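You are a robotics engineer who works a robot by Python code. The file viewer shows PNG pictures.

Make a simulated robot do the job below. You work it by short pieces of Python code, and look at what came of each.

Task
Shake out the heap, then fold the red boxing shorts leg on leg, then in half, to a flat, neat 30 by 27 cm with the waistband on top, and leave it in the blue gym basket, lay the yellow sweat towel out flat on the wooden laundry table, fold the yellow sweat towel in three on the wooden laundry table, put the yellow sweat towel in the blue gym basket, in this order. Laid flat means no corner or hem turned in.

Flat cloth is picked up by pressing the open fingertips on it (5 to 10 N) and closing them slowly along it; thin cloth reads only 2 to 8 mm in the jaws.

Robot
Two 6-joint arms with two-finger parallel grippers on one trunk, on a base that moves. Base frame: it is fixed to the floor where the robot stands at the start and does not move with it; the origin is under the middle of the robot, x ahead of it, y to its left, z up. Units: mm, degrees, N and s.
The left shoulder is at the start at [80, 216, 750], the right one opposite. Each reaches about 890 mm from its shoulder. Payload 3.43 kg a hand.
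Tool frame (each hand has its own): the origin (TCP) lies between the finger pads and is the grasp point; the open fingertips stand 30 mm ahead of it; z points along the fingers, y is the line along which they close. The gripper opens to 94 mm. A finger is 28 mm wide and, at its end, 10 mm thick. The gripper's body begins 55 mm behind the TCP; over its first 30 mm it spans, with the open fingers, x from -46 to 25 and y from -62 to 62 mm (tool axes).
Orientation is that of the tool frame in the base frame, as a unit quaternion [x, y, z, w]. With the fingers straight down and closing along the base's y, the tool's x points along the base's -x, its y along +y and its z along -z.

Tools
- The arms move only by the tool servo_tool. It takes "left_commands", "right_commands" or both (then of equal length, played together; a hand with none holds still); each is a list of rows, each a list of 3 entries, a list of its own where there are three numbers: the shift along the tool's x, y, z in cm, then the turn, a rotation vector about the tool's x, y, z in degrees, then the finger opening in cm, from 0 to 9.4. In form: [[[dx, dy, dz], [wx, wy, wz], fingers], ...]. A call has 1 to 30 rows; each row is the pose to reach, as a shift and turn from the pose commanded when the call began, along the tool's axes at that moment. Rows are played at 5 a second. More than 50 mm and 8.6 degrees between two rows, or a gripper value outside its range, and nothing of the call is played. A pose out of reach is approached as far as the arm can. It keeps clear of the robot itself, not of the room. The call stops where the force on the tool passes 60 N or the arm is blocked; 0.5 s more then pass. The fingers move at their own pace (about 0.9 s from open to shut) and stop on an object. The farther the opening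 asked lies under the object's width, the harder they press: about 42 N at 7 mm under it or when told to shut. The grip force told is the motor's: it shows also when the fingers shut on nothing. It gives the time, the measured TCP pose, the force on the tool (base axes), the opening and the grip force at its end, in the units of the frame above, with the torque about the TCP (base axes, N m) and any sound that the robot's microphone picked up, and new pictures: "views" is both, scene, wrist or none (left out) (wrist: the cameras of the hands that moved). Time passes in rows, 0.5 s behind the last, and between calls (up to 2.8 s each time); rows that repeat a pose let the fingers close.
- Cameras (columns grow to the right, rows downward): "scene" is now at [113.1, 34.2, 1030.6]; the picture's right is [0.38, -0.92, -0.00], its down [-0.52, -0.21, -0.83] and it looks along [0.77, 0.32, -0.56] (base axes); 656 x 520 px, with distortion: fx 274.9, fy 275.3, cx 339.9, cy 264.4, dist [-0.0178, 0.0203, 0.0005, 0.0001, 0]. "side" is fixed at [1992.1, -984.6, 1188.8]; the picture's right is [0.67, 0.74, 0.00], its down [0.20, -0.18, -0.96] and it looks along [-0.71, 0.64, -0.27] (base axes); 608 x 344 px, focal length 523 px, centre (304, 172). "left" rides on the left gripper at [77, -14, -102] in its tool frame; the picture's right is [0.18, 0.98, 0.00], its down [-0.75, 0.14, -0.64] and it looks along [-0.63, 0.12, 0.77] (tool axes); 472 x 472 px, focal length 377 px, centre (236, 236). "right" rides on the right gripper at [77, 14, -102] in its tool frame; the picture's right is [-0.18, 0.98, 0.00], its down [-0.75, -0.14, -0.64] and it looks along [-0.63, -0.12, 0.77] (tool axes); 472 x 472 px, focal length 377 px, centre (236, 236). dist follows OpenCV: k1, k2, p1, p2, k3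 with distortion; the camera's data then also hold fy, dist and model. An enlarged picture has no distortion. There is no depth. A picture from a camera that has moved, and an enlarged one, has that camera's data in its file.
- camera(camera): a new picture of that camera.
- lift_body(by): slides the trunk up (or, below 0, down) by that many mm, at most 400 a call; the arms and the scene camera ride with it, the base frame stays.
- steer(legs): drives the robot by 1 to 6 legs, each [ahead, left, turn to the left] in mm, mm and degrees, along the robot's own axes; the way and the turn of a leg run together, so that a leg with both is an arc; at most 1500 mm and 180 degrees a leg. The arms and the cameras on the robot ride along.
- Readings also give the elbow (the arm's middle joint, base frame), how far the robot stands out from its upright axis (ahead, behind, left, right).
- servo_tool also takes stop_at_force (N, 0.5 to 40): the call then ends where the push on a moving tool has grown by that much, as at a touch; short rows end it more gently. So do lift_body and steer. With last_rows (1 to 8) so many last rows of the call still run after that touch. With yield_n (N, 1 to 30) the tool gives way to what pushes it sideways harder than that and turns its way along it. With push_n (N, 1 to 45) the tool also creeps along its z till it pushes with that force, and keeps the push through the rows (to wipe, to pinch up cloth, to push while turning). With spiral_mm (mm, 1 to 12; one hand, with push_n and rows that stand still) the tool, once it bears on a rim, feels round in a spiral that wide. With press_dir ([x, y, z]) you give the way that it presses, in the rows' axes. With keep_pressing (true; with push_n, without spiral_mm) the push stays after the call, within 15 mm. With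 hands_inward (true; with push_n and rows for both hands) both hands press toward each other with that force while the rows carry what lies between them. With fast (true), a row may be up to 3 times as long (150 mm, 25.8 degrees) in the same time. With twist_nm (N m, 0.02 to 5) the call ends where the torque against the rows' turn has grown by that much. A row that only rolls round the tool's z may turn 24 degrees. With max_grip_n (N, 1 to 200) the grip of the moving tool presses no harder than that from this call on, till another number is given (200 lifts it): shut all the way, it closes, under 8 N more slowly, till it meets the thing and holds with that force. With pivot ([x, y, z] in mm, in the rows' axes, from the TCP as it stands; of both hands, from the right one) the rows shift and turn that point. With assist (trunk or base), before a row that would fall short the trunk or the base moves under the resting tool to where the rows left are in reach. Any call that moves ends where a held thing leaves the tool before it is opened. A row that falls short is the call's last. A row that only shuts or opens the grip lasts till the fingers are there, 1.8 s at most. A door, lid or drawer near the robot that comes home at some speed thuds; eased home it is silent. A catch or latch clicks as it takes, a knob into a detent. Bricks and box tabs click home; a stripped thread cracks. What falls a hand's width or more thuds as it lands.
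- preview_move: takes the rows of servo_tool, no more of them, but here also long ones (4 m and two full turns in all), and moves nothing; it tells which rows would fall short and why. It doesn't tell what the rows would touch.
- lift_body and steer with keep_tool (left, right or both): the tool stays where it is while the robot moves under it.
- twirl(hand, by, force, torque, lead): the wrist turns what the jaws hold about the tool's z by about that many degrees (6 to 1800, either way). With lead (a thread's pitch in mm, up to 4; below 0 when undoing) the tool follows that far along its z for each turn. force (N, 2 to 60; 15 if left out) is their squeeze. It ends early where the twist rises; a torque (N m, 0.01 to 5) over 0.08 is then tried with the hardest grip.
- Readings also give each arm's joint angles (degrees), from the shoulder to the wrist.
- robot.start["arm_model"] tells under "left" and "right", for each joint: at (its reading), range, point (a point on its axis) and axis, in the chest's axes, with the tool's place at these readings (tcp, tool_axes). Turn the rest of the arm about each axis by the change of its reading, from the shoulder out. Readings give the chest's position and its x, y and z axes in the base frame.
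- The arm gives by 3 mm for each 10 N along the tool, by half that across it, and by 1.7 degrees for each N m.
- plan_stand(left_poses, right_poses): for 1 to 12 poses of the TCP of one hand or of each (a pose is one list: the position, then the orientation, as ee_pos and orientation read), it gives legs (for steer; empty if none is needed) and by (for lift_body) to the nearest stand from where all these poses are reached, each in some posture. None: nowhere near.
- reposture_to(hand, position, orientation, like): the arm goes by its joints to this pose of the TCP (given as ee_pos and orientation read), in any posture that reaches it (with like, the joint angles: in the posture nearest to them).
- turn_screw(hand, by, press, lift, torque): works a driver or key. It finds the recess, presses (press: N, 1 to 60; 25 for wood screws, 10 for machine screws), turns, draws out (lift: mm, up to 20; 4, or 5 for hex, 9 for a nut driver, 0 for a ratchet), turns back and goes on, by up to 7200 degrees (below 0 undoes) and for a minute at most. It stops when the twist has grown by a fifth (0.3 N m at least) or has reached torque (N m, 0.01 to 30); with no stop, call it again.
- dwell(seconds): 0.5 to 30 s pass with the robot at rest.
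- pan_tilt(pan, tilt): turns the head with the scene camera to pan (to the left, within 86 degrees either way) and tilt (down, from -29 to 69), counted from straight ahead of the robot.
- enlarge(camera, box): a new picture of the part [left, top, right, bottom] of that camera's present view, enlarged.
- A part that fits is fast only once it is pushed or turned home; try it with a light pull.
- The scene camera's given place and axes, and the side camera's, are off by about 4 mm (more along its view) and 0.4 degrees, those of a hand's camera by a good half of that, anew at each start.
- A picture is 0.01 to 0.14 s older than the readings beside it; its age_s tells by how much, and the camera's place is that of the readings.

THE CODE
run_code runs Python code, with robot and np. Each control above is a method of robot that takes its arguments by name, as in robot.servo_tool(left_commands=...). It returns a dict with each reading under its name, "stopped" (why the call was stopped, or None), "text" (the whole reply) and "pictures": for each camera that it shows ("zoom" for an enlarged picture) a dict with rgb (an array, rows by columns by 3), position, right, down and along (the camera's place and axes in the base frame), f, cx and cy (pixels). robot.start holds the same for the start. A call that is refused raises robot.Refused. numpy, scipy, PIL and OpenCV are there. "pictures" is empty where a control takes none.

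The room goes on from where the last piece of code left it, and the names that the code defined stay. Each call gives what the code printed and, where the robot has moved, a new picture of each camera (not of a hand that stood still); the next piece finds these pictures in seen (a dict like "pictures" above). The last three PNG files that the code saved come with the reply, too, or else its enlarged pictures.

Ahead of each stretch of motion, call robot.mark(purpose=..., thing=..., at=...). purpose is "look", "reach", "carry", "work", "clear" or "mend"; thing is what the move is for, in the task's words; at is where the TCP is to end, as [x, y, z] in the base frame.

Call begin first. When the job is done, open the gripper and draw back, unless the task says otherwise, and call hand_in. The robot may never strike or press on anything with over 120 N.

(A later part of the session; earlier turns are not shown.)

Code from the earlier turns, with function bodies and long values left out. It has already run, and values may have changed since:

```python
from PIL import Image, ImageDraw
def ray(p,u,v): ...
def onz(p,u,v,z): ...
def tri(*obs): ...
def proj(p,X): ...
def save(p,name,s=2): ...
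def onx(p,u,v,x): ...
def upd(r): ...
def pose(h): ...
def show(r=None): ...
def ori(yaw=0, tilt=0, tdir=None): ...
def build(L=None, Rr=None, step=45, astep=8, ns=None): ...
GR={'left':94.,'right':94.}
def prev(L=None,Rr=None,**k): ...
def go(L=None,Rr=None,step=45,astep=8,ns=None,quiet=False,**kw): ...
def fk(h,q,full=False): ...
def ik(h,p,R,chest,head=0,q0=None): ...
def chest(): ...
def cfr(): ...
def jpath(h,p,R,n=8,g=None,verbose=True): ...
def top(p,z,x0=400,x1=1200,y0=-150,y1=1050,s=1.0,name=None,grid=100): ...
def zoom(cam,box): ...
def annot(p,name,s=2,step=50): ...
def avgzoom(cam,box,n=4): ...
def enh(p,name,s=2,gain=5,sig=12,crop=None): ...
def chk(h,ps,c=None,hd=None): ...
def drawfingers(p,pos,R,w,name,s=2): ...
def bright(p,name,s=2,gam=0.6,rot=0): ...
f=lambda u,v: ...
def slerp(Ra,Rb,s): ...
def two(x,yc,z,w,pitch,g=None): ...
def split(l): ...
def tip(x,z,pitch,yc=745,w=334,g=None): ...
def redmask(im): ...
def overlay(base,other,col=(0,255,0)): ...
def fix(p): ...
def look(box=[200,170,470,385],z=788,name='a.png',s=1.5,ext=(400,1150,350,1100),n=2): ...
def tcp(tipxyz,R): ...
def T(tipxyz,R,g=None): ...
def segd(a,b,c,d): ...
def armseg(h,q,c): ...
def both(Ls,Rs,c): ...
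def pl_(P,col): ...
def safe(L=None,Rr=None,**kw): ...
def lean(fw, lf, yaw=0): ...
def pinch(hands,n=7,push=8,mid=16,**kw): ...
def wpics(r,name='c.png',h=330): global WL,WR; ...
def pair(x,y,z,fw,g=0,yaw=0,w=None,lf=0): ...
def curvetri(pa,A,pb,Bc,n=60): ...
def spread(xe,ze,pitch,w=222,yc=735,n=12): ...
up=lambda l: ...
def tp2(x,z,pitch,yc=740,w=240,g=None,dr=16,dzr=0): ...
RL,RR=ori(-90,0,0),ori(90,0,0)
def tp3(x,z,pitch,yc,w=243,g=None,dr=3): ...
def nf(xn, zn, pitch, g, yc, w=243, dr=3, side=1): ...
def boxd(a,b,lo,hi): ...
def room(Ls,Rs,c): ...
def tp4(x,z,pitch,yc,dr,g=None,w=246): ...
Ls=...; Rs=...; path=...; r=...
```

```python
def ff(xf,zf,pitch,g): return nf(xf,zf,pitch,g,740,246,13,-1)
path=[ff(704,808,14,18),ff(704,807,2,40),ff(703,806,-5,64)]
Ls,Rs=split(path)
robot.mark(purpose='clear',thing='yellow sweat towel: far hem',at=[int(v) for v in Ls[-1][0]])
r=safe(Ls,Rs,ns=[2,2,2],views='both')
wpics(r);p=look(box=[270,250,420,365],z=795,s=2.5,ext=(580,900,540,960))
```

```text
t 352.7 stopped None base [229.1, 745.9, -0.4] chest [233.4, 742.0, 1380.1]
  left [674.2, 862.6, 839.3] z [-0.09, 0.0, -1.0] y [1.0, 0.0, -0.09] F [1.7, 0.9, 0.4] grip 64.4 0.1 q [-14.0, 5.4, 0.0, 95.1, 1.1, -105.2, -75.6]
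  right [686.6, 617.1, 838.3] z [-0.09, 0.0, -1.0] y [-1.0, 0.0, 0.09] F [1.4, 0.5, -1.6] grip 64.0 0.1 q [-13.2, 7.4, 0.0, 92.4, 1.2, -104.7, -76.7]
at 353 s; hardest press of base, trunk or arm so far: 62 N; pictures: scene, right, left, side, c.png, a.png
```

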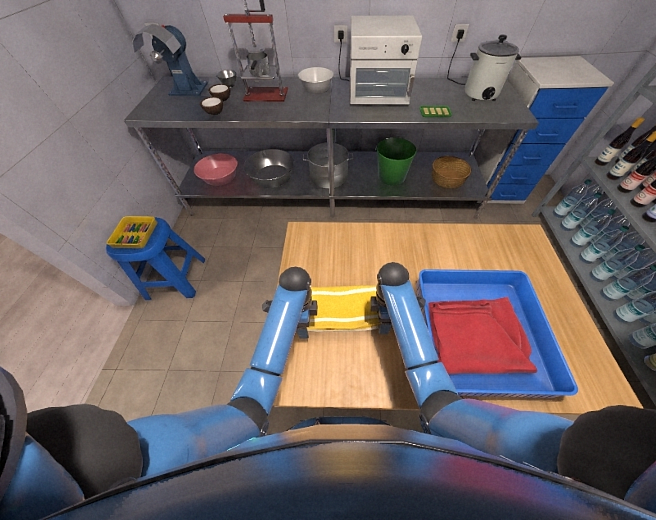

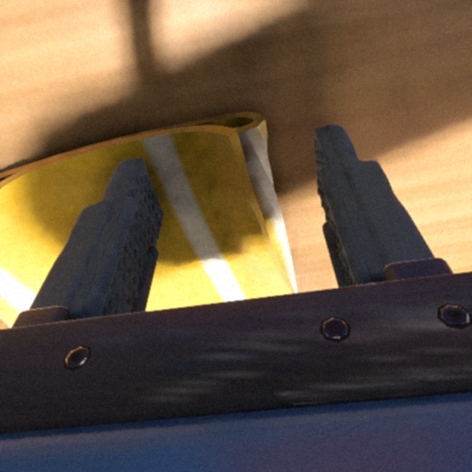

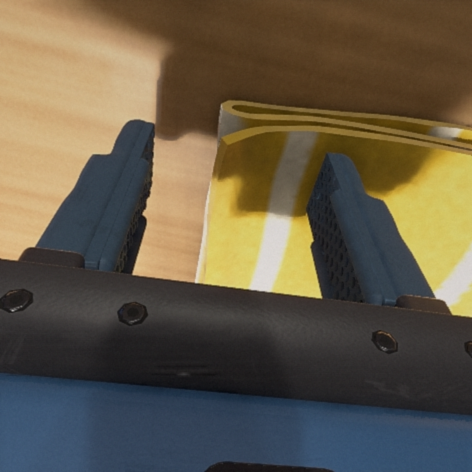

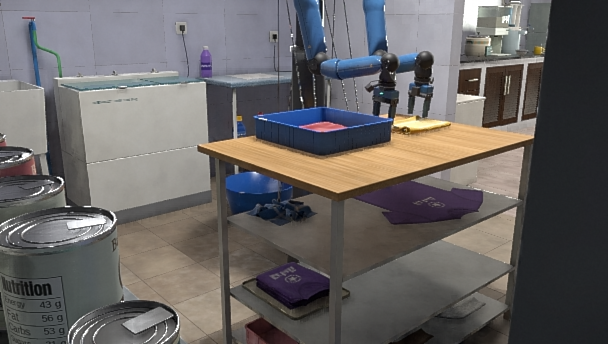

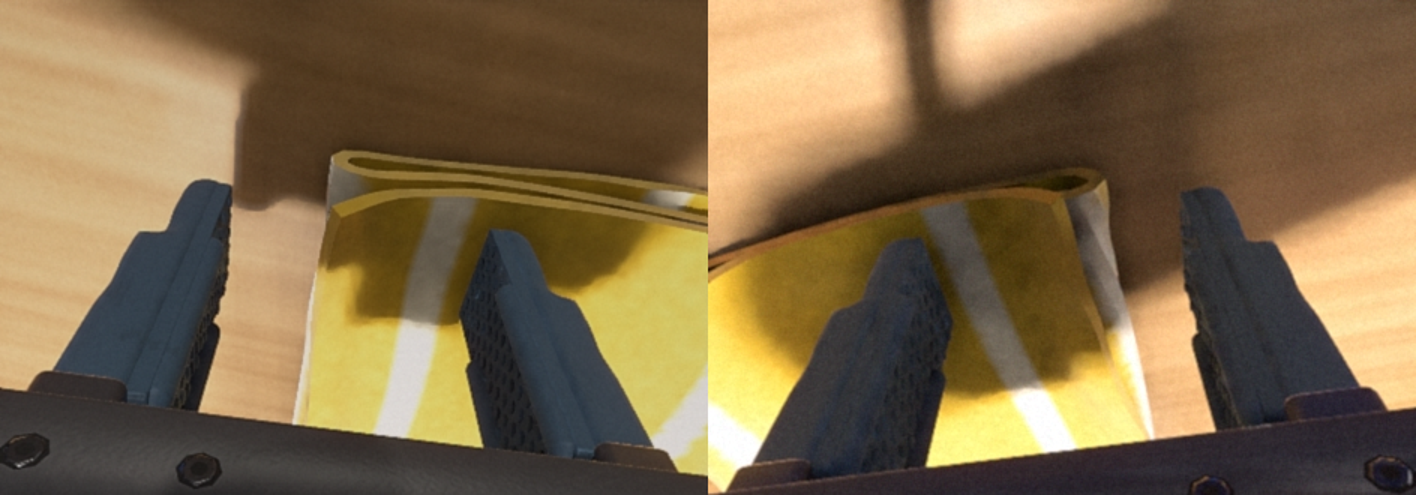

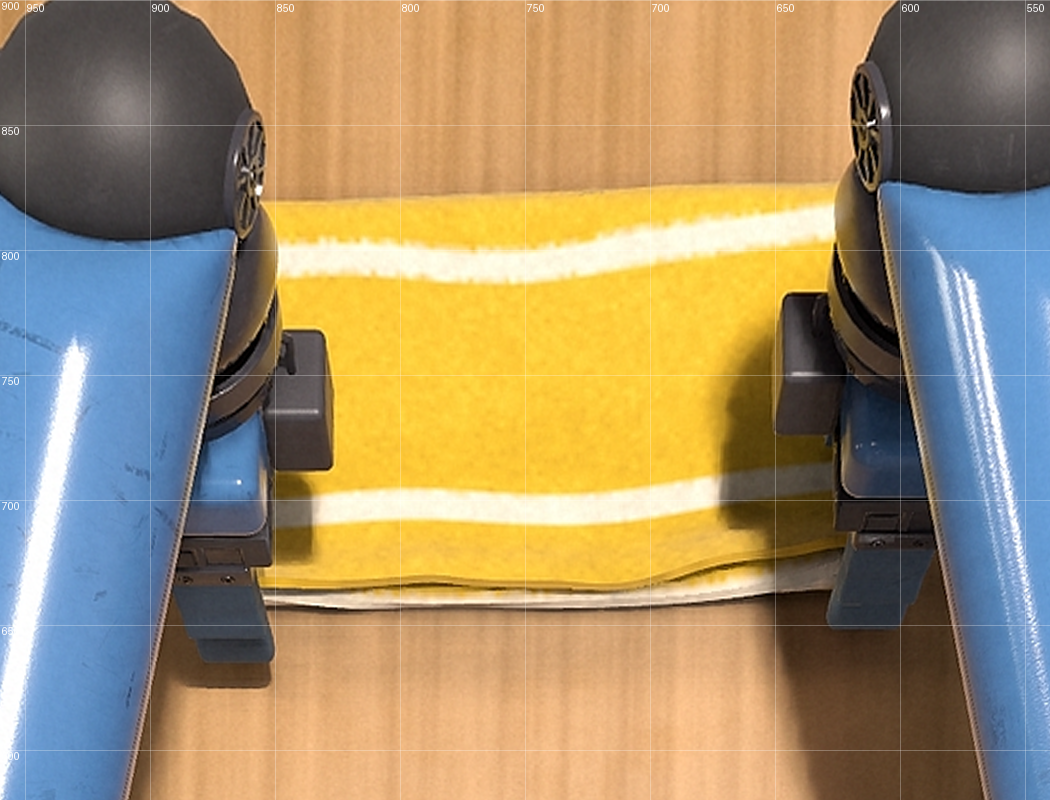

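```python
L1=[([674,861,862],ori(-90,-2,0),64),([674,856,900],ori(-90,4,0),60)]
R1=[([686,619,862],ori(90,-2,0),64),([683,632,900],ori(90,4,0),60)]
robot.mark(purpose='clear',thing='yellow sweat towel',at=[674,856,900])
r=safe(L1,R1,step=22,views='both')
upd(robot.dwell(seconds=2))
wpics(r);p=look(box=[270,250,420,365],z=795,s=2.5,ext=(580,900,540,960))
Zd=avgzoom('side',[380,105,470,145],4);Image.fromarray(Zd['rgb']).resize((1216,688),Image.BICUBIC).save('b.png')
```

```text
t 354.1 stopped None base [229.1, 745.8, -0.4] chest [233.6, 742.0, 1380.1]
  left [673.5, 856.4, 899.9] z [0.07, 0.0, -1.0] y [1.0, -0.0, 0.07] F [0.6, 0.1, 1.1] grip 61.6 0.2 q [-16.2, 2.3, 0.0, 109.8, -1.3, -108.3, -74.1]
  right [683.6, 631.8, 900.0] z [0.07, 0.0, -1.0] y [-1.0, 0.0, -0.07] F [-1.6, -1.0, -1.6] grip 60.8 0.0 q [-16.7, 4.2, 0.0, 107.6, -1.2, -108.0, -73.9]
at 356 s; hardest press of base, trunk or arm so far: 62 N; pictures: scene, right, left, side, c.png, a.png, b.png
```

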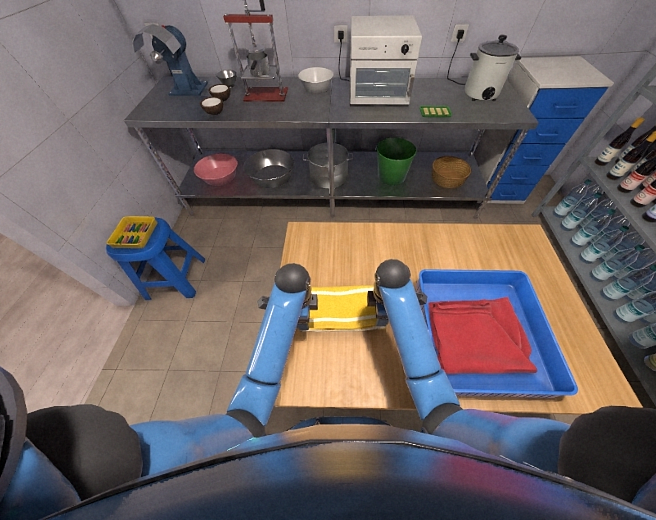

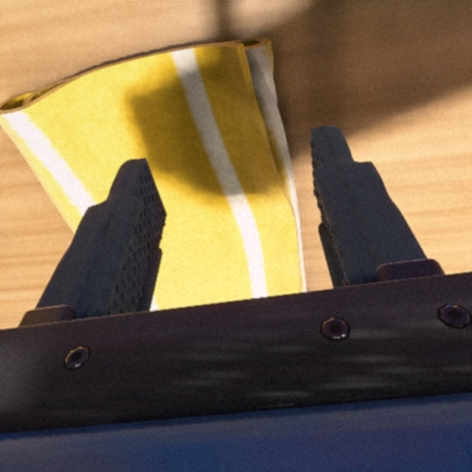

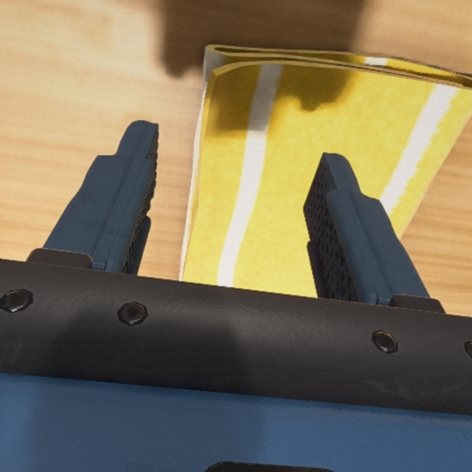

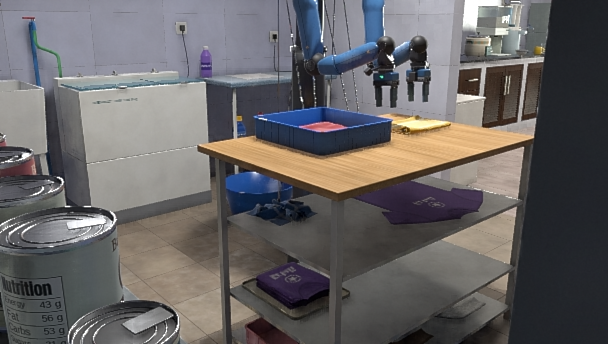

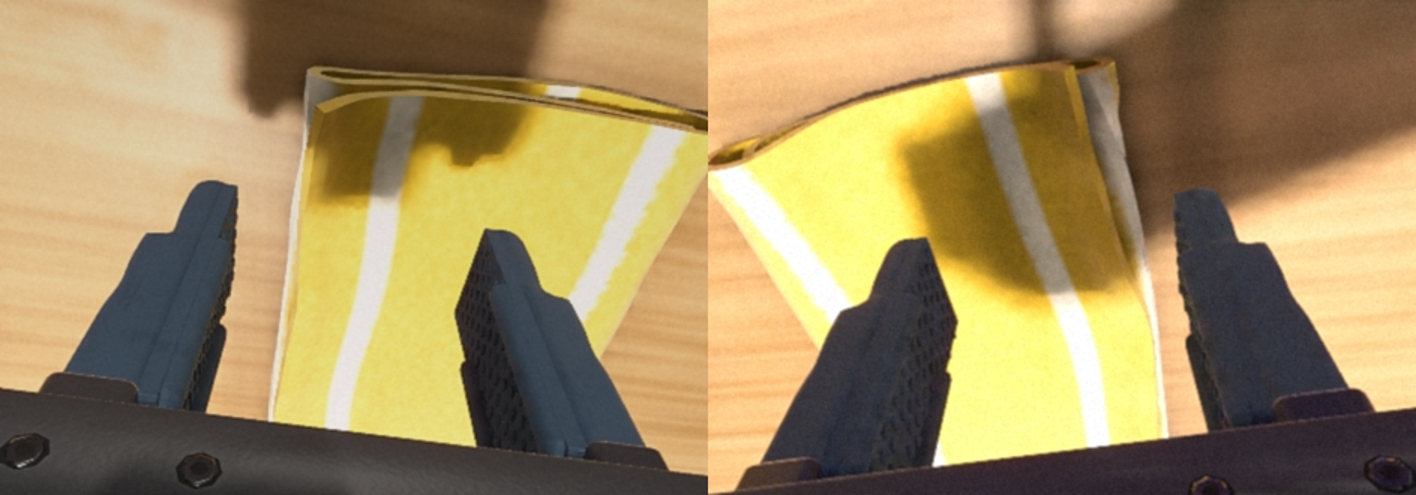

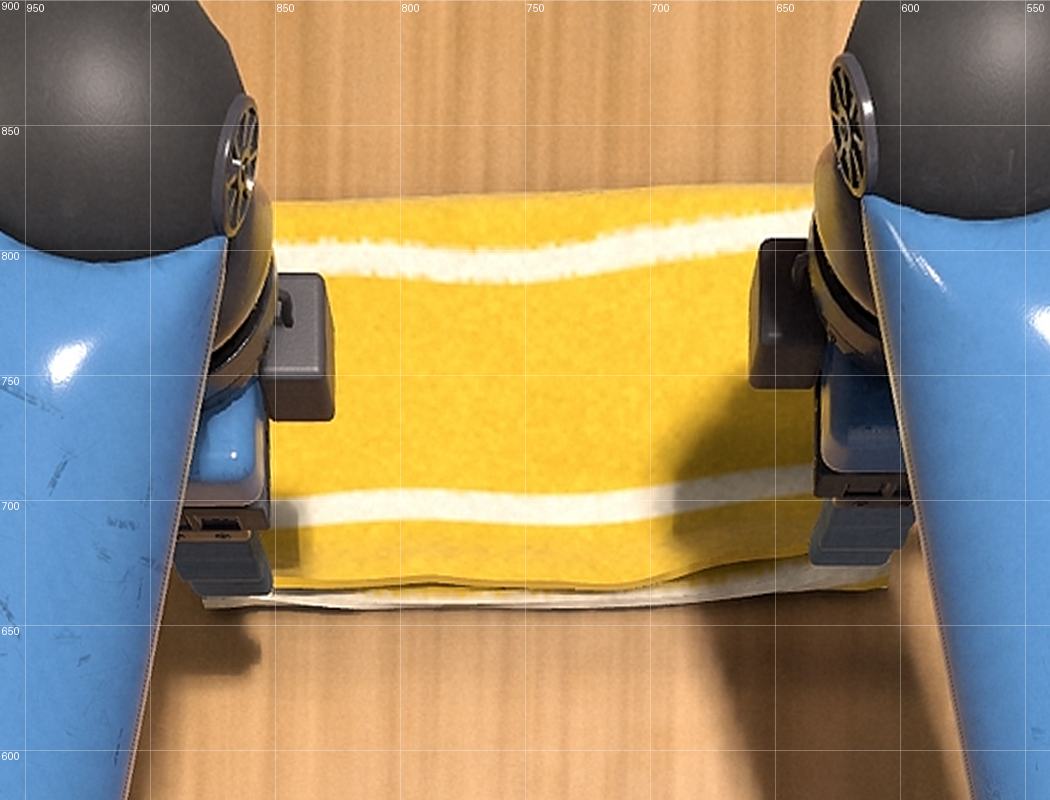

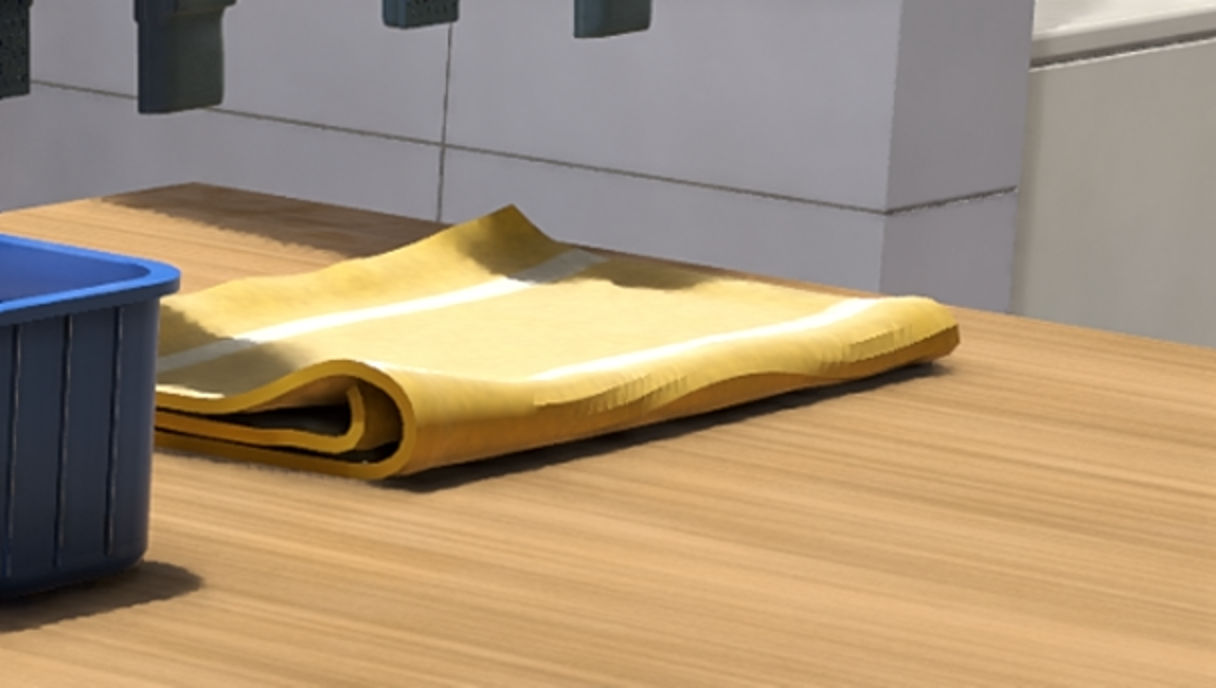

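```python
L1=[([672,864,868],RL,8),([672,866,828],RL,6),([672,866,828],RL,6),([672,862,872],RL,30)]
R1=[([806,624,872],RR,8),([811,622,829],RR,6),([811,622,829],RR,6),([800,624,872],RR,30)]
robot.mark(purpose='work',thing='yellow sweat towel: pat the fold flat',at=[811,622,829])
r=safe(L1,R1,ns=[5,5,4,2],views='both')
wpics(r)
Zd=avgzoom('side',[380,105,470,145],4);Image.fromarray(Zd['rgb']).resize((1216,688),Image.BICUBIC).save('b.png')
p=look(box=[270,250,420,365],z=795,s=2.5,ext=(580,900,540,960))
```

```text
t 359.7 stopped None base [229.1, 745.9, -0.4] chest [232.9, 742.0, 1380.0]
  left [672.5, 861.9, 872.2] z [0.0, 0.0, -1.0] y [1.0, -0.0, 0.0] F [0.1, -0.4, -0.1] grip 30.0 0.1 q [-14.8, 3.1, 0.0, 103.8, -0.1, -106.9, -75.1]
  right [799.3, 623.8, 872.5] z [0.0, 0.0, -1.0] y [-1.0, 0.0, 0.0] F [0.7, 0.0, -1.2] grip 30.0 0.1 q [-11.5, 23.3, 0.0, 76.1, 0.0, -99.5, -78.7]
at 360 s; hardest press of base, trunk or arm so far: 62 N; pictures: scene, right, left, side, c.png, b.png, a.png
```

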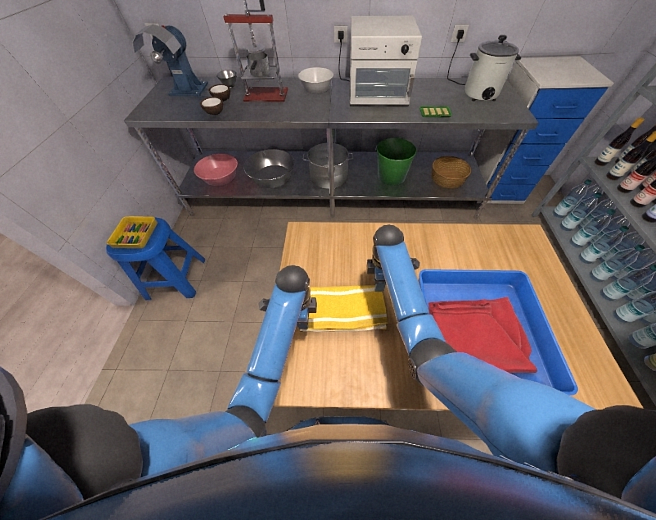

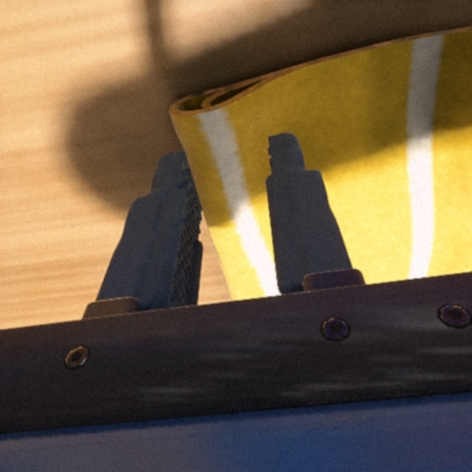

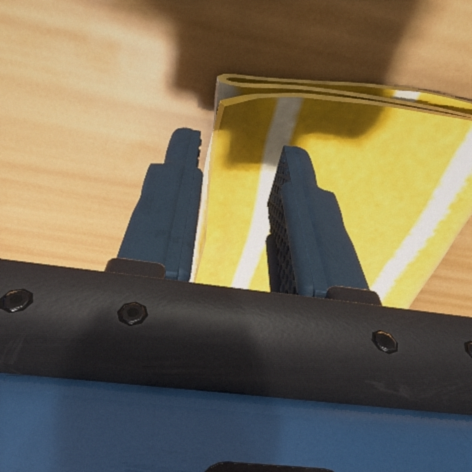

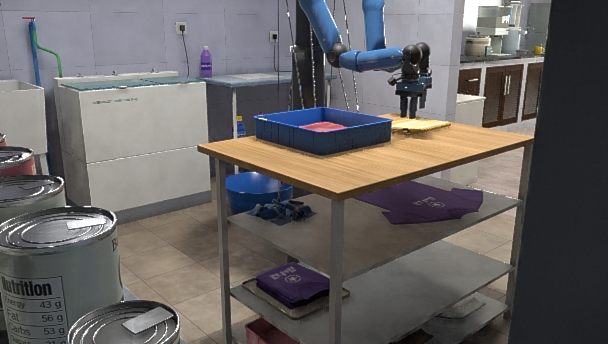

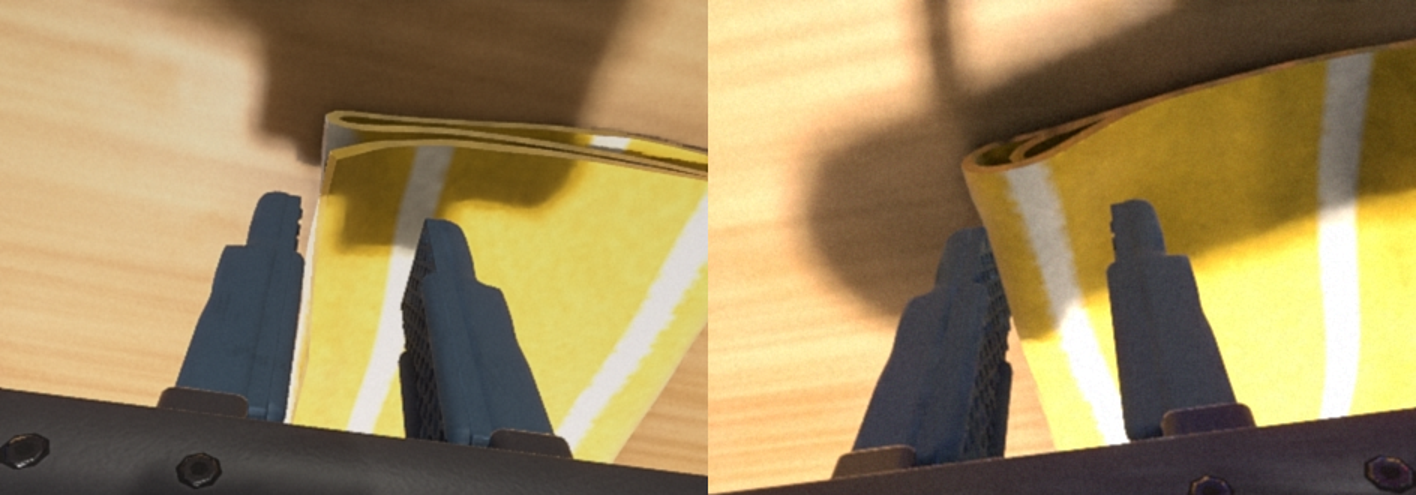

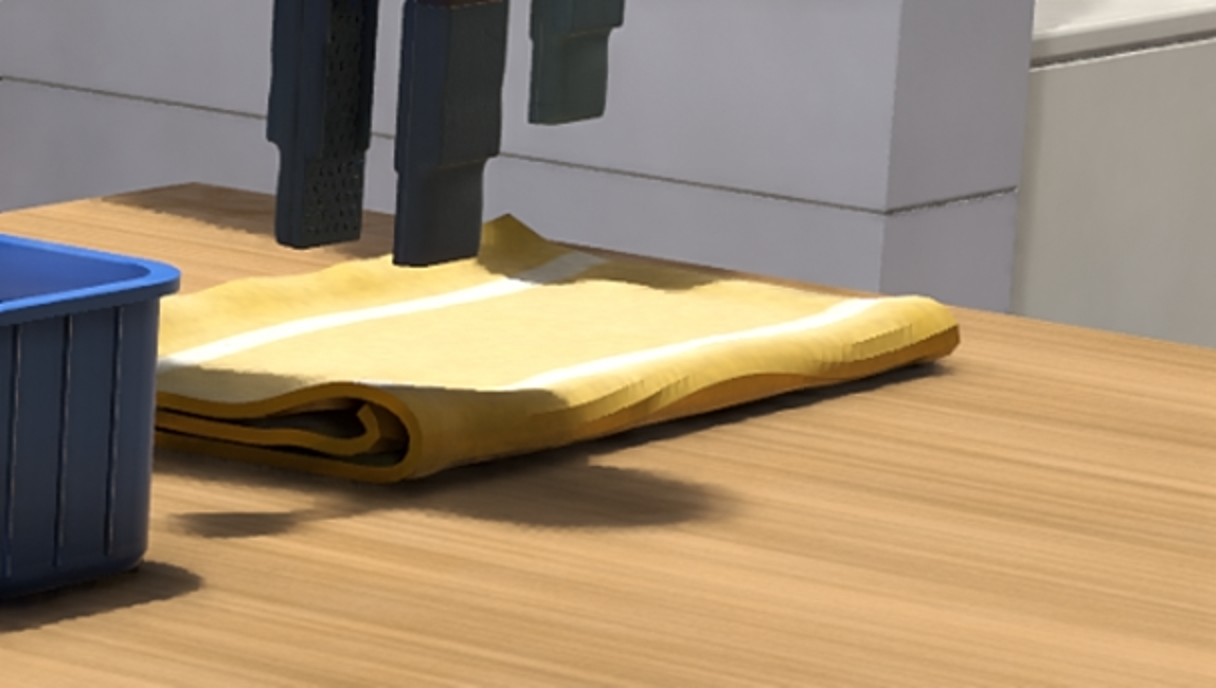

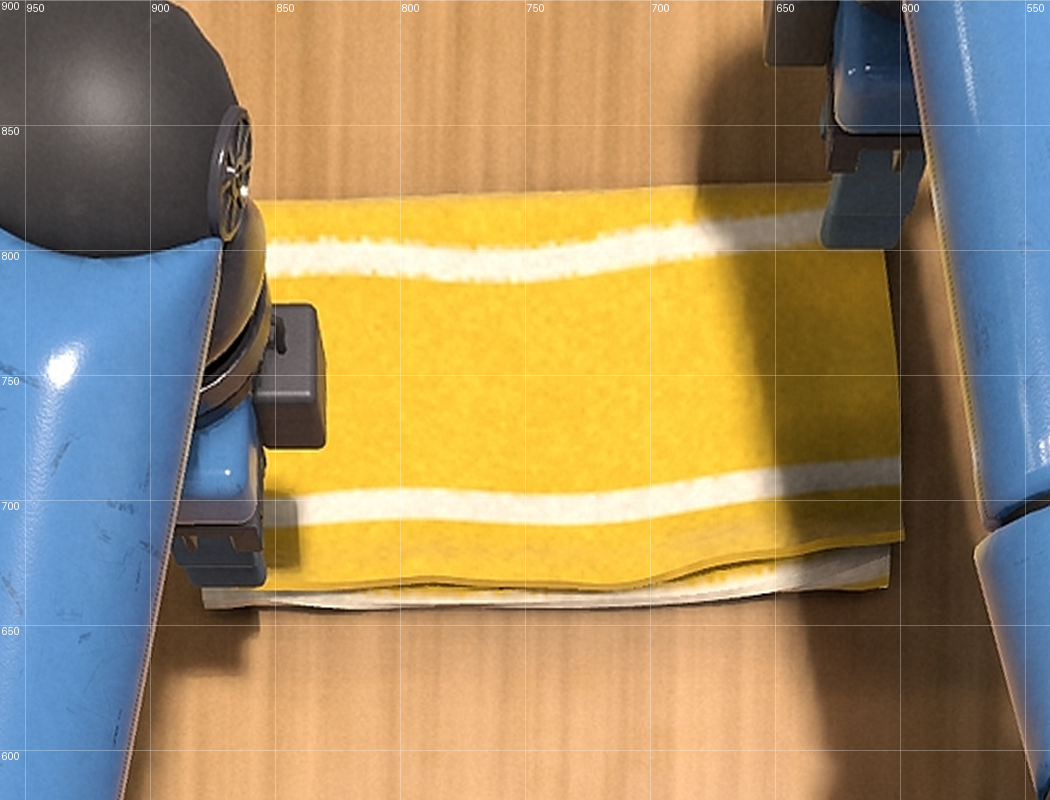

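```python
upd(robot.dwell(seconds=1.5))
def pk(z,g=54):
    a=T([678,851,z],ori(-90,5,0),g);b=T([684,635,z],ori(90,5,0),g);return a,b
robot.mark(purpose='reach',thing='folded yellow sweat towel',at=[676,851,816])
Ls,Rs=split([pk(835),pk(806)])
r=safe(Ls,Rs,step=32,quiet=True)
Ls,Rs=split([pk(780)])
r=go(Ls,Rs,step=5,stop_at_force=6,views='wrist')
wpics(r)
```

```text
t 364.6 stopped stopped in row 6 (right hand): the force on the tool changed by as much as was asked; the commanded pose now lies on the row's line, as far along as the tool got base [229.1, 745.9, -0.4] chest [232.3, 742.1, 1380.1]
  left [675.1, 850.6, 817.4] z [0.09, 0.0, -1.0] y [1.0, -0.0, 0.09] F [1.7, -1.0, 2.7] grip 54.0 0.1 q [-17.2, 0.4, 0.0, 96.8, -1.7, -92.2, -72.8]
  right [681.1, 635.0, 816.8] z [0.09, 0.0, -1.0] y [-1.0, 0.0, -0.09] F [1.0, -0.3, 2.1] grip 54.4 0.6 q [-17.4, 1.5, 0.0, 95.4, -1.6, -91.9, -72.8]
  >> stopped in row 6 (right hand): the force on the tool changed by as much as was asked; the commanded pose now lies on the row's line, as far along as the tool got
at 365 s; hardest press of base, trunk or arm so far: 62 N; pictures: scene, right, left, side, c.png
```

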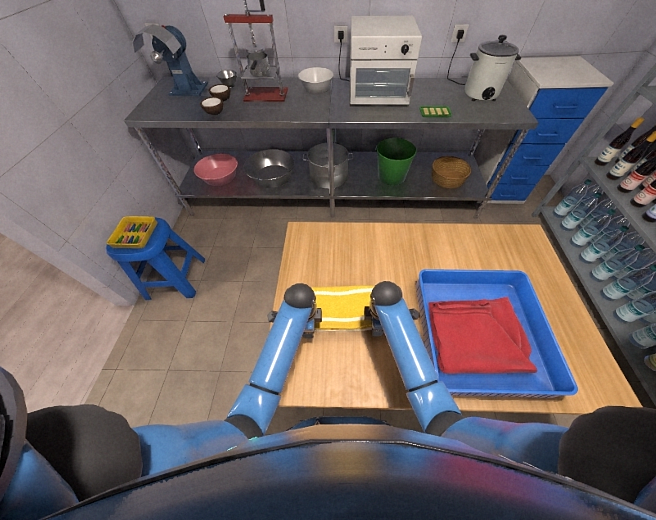

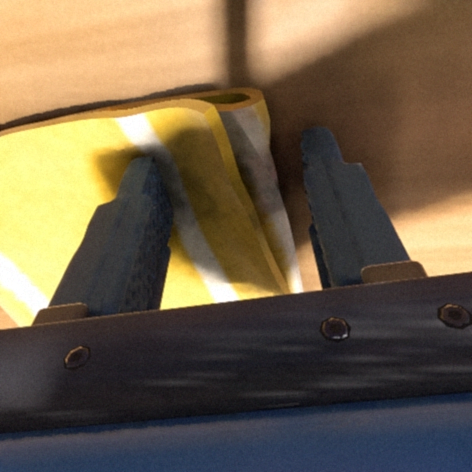

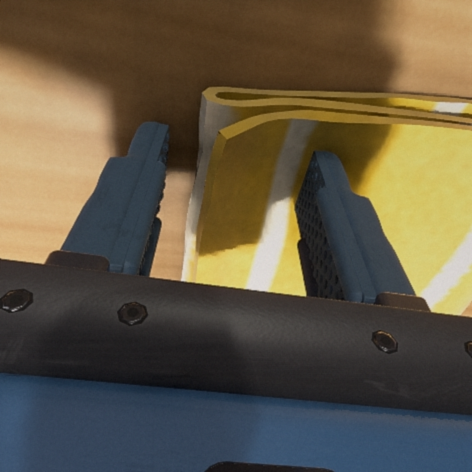

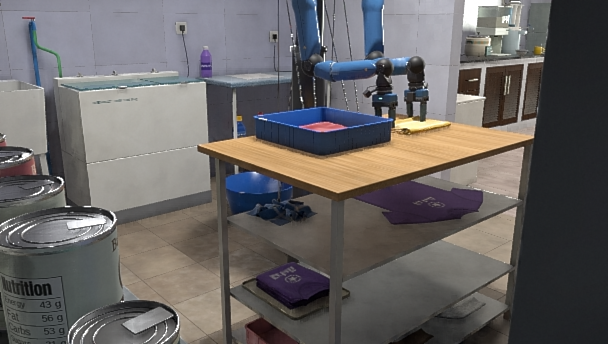

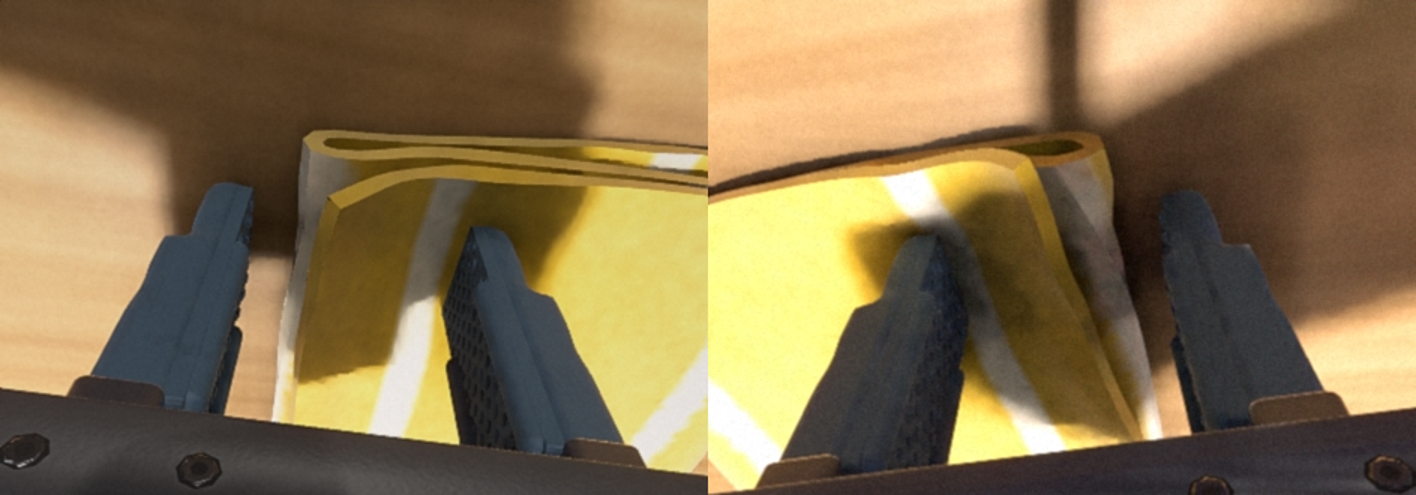

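```python
GR['left']=54;GR['right']=54.4
r=pinch(('left','right'),n=5,push=8,mid=27,views='wrist')
wpics(r);p=look(box=[270,250,420,365],z=795,s=2.5,ext=(580,900,540,960))
```

```text
t 367.9 stopped None base [229.1, 745.8, -0.4] chest [232.0, 742.0, 1380.1]
  left [676.1, 850.5, 817.8] z [0.1, 0.0, -1.0] y [1.0, 0.0, 0.1] F [2.6, -2.5, 8.0] grip 9.2 42.2 q [-17.1, 0.5, 0.0, 96.8, -1.7, -92.1, -72.8]
  right [682.4, 635.9, 817.9] z [0.1, 0.01, -0.99] y [-0.99, -0.0, -0.1] F [2.1, -0.2, 7.9] grip 9.2 41.2 q [-17.3, 1.6, 0.0, 95.6, -1.3, -91.6, -73.0]
at 368 s; hardest press of base, trunk or arm so far: 62 N; pictures: scene, right, left, side, c.png, a.png
```

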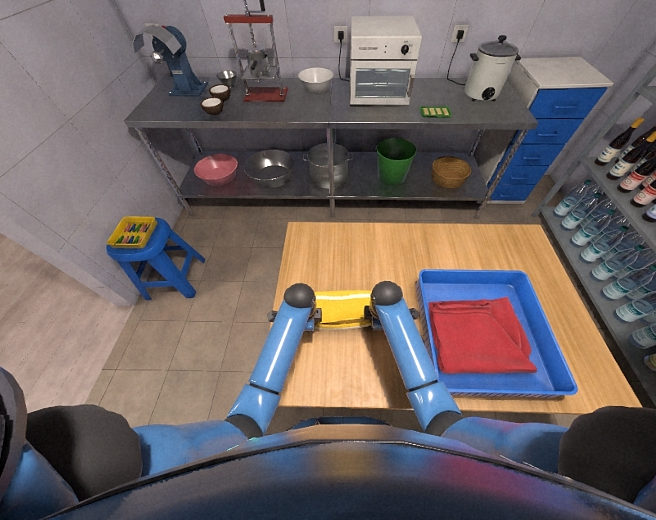

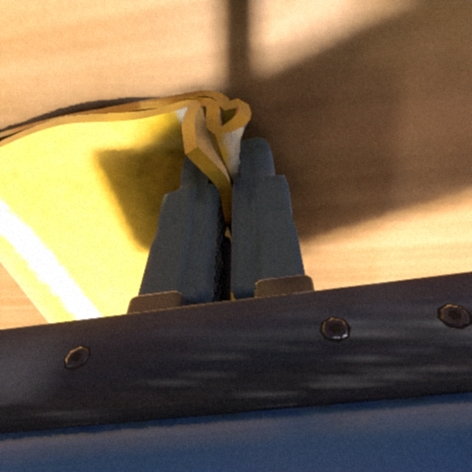

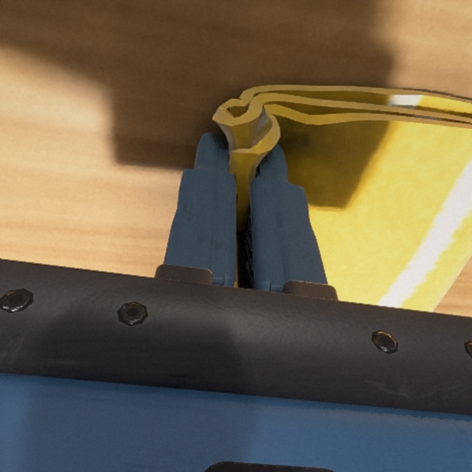

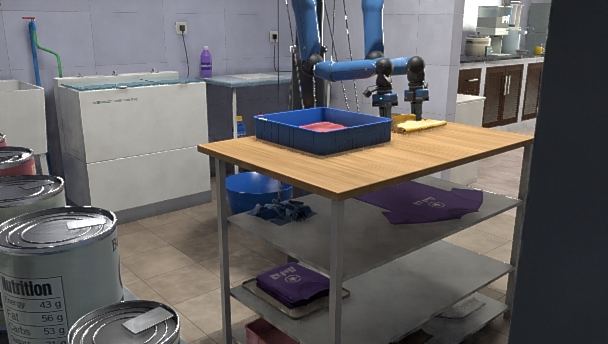

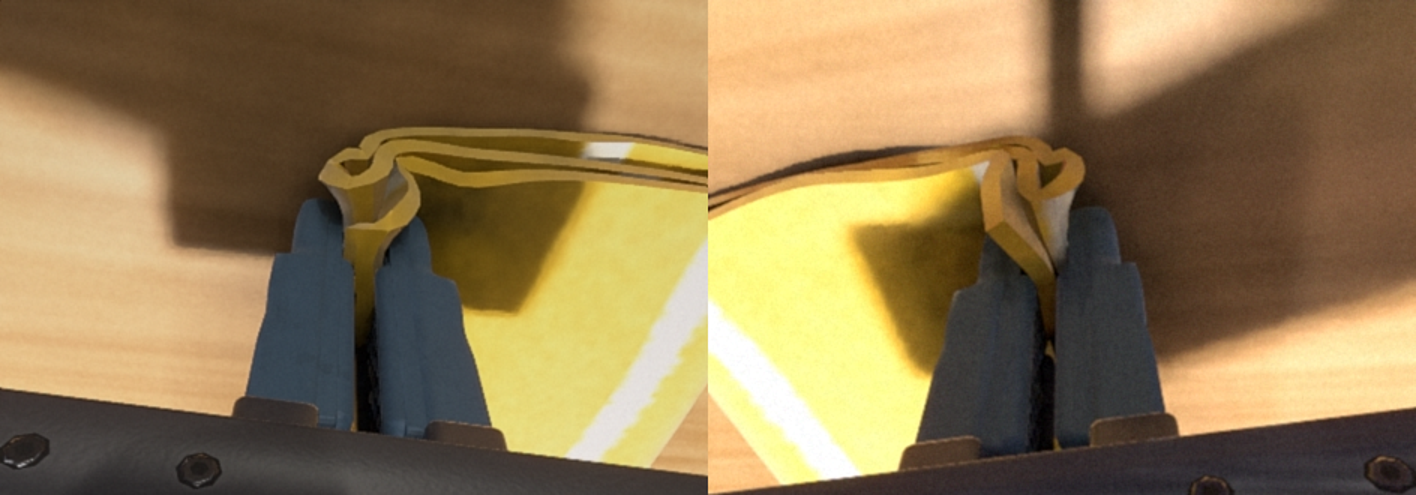

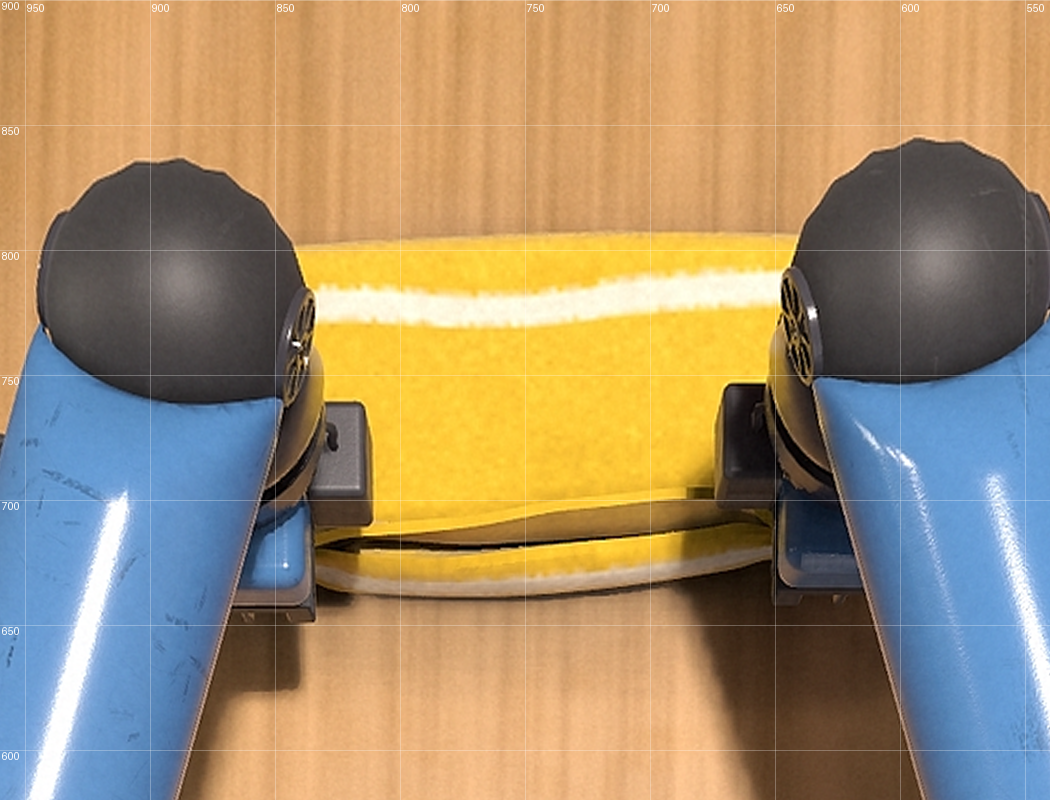

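```python
def tp5(x,z,pitch,yc,g=None,w=214.5,dr=5): return tp3(x,z,pitch,yc,w,g,dr)
path=[tp5(684,806,8,743.2),tp5(705,855,14,743),tp5(738,915,21,743),tp5(752,975,28,743),tp5(755,1025,35,743)]
Ls,Rs=split(path)
c1=np.array([210,422,1380.])
lay=[tp5(735,1025,35,418),tp5(735,1010,35,314),tp5(722,945,35,314),tp5(655,875,35,314),tp5(607,820,30,314)]
room(*split(lay),c1);both(*split(lay),c1)
robot.mark(purpose='carry',thing='folded yellow sweat towel to the blue gym basket',at=[590,421,846])
r=safe(Ls,Rs,step=32,views='both')
wpics(r)
Zd=avgzoom('side',[350,50,480,150],2);Image.fromarray(Zd['rgb']).resize((1216,688),Image.BICUBIC).save('b.png')
```

```text
[ 718.  525. 1050.] L [ -20.    6.  128.  -11. -100.  -76.] 0 R [ -18.    6.  127.  -11. -100.  -77.] 0 table [198, 197] basket [165, 132]
[ 718.  421. 1035.] L [-35.  11. 117. -19. -98. -63.] 0 R [ -0.   3. 129.  -0. -97. -90.] 0 table [200, 201] basket [148, 141]
[705. 421. 970.] L [-36.   5. 113. -20. -88. -59.] 0 R [ -0.  -5. 124.  -0. -84. -90.] 0 table [181, 181] basket [99, 99]
[638. 421. 900.] L [-43.  -6. 112. -24. -80. -48.] 0 R [ -0. -19. 123.  -0. -69. -90.] 0 table [111, 111] basket [29, 29]
[592. 421. 846.] L [-47. -10. 108. -22. -77. -42.] 0 R [ -0. -24. 119.  -0. -65. -90.] 0 table [60, 60] basket [-22, -22]
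L [ -20.    6.  128.  -11. -100.  -76.] 0 R [ -18.    6.  127.  -11. -100.  -77.] 0 clear 105
L [-35.  11. 117. -19. -98. -63.] 0 R [ -0.   3. 129.  -0. -97. -90.] 0 clear 105
L [-36.   5. 113. -20. -88. -59.] 0 R [ -0.  -5. 124.  -0. -84. -90.] 0 clear 105
L [-43.  -6. 112. -24. -80. -48.] 0 R [ -0. -19. 123.  -0. -69. -90.] 0 clear 105
L [-47. -10. 108. -22. -77. -42.] 0 R [ -0. -24. 119.  -0. -65. -90.] 0 clear 105
t 371.0 stopped None base [229.1, 745.9, -0.4] chest [233.6, 742.0, 1380.1]
  left [739.1, 850.0, 1045.5] z [0.56, 0.0, -0.83] y [0.83, -0.0, 0.56] F [0.5, -2.2, 0.3] grip 8.4 41.6 q [-19.0, 5.7, 0.0, 128.0, -10.8, -100.7, -76.2]
  right [744.7, 636.1, 1043.9] z [0.56, -0.01, -0.83] y [-0.83, -0.0, -0.56] F [0.7, -0.2, -1.9] grip 8.0 41.5 q [-19.5, 6.7, 0.0, 126.3, -11.2, -100.6, -75.9]
at 371 s; hardest press of base, trunk or arm so far: 62 N; pictures: scene, right, left, side, c.png, b.png
```

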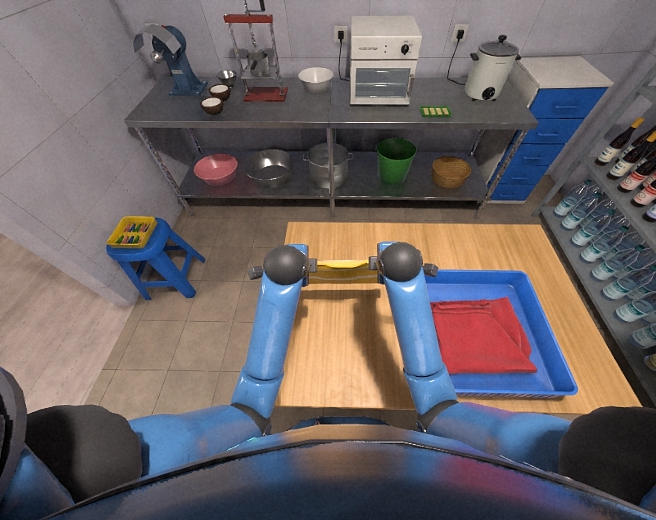

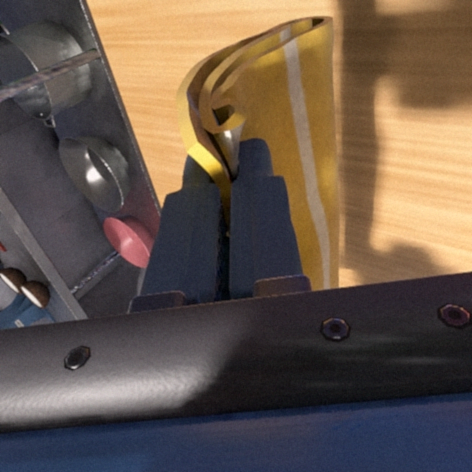

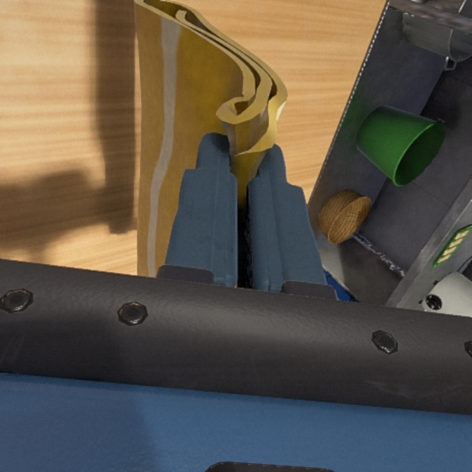

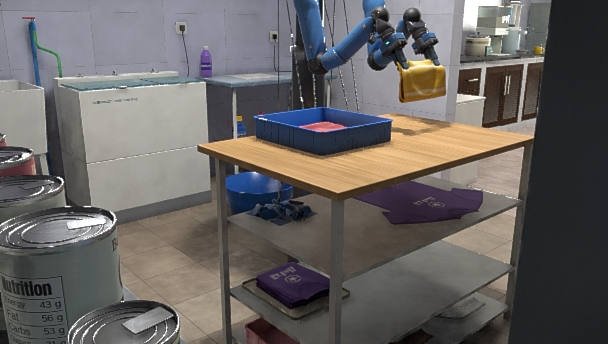

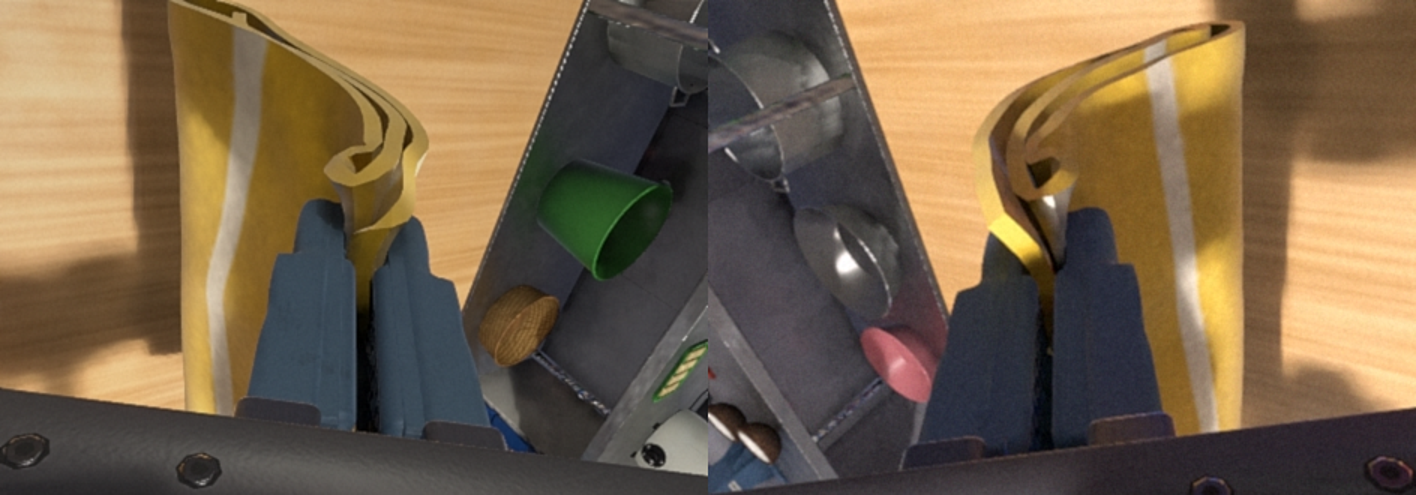

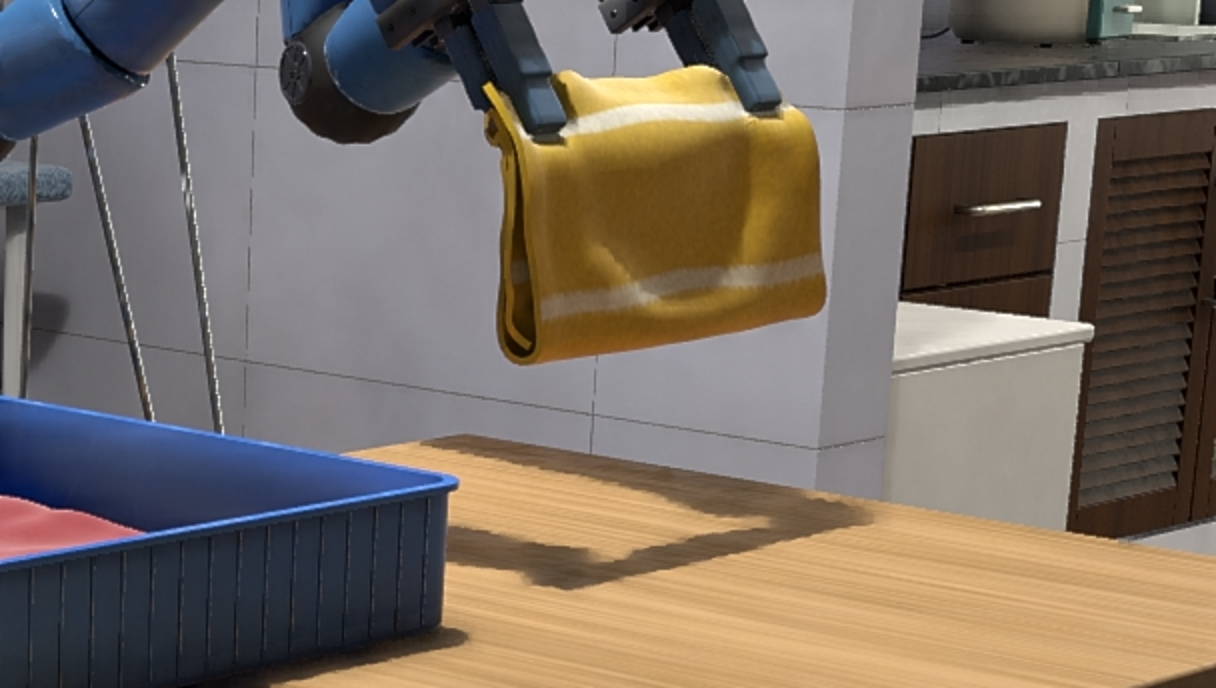

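```python
r=upd(robot.steer(legs=[[-22,-324,0]]));show(r)
p=look(box=[240,230,480,410],z=810,s=2,ext=(430,900,80,620))
Zd=avgzoom('side',[250,40,420,170],2);Image.fromarray(Zd['rgb']).resize((1216,688),Image.BICUBIC).save('b.png')
```

```text
t 375.8 stopped None base [212.4, 415.2, 0.5] chest [210.6, 410.5, 1380.1]
  left [715.2, 522.8, 1046.2] z [0.57, 0.01, -0.82] y [0.82, 0.0, 0.57] F [0.5, -3.1, 0.4] grip 8.4 41.4 q [-19.1, 5.4, 0.0, 128.1, -11.0, -100.4, -76.0]
  right [722.8, 309.2, 1043.7] z [0.56, 0.0, -0.83] y [-0.83, -0.01, -0.56] F [0.7, -1.1, -2.5] grip 8.0 41.2 q [-19.5, 6.6, 0.0, 126.4, -11.2, -100.2, -75.9]
at 376 s; hardest press of base, trunk or arm so far: 62 N; pictures: scene, right, left, side, a.png, b.png
```

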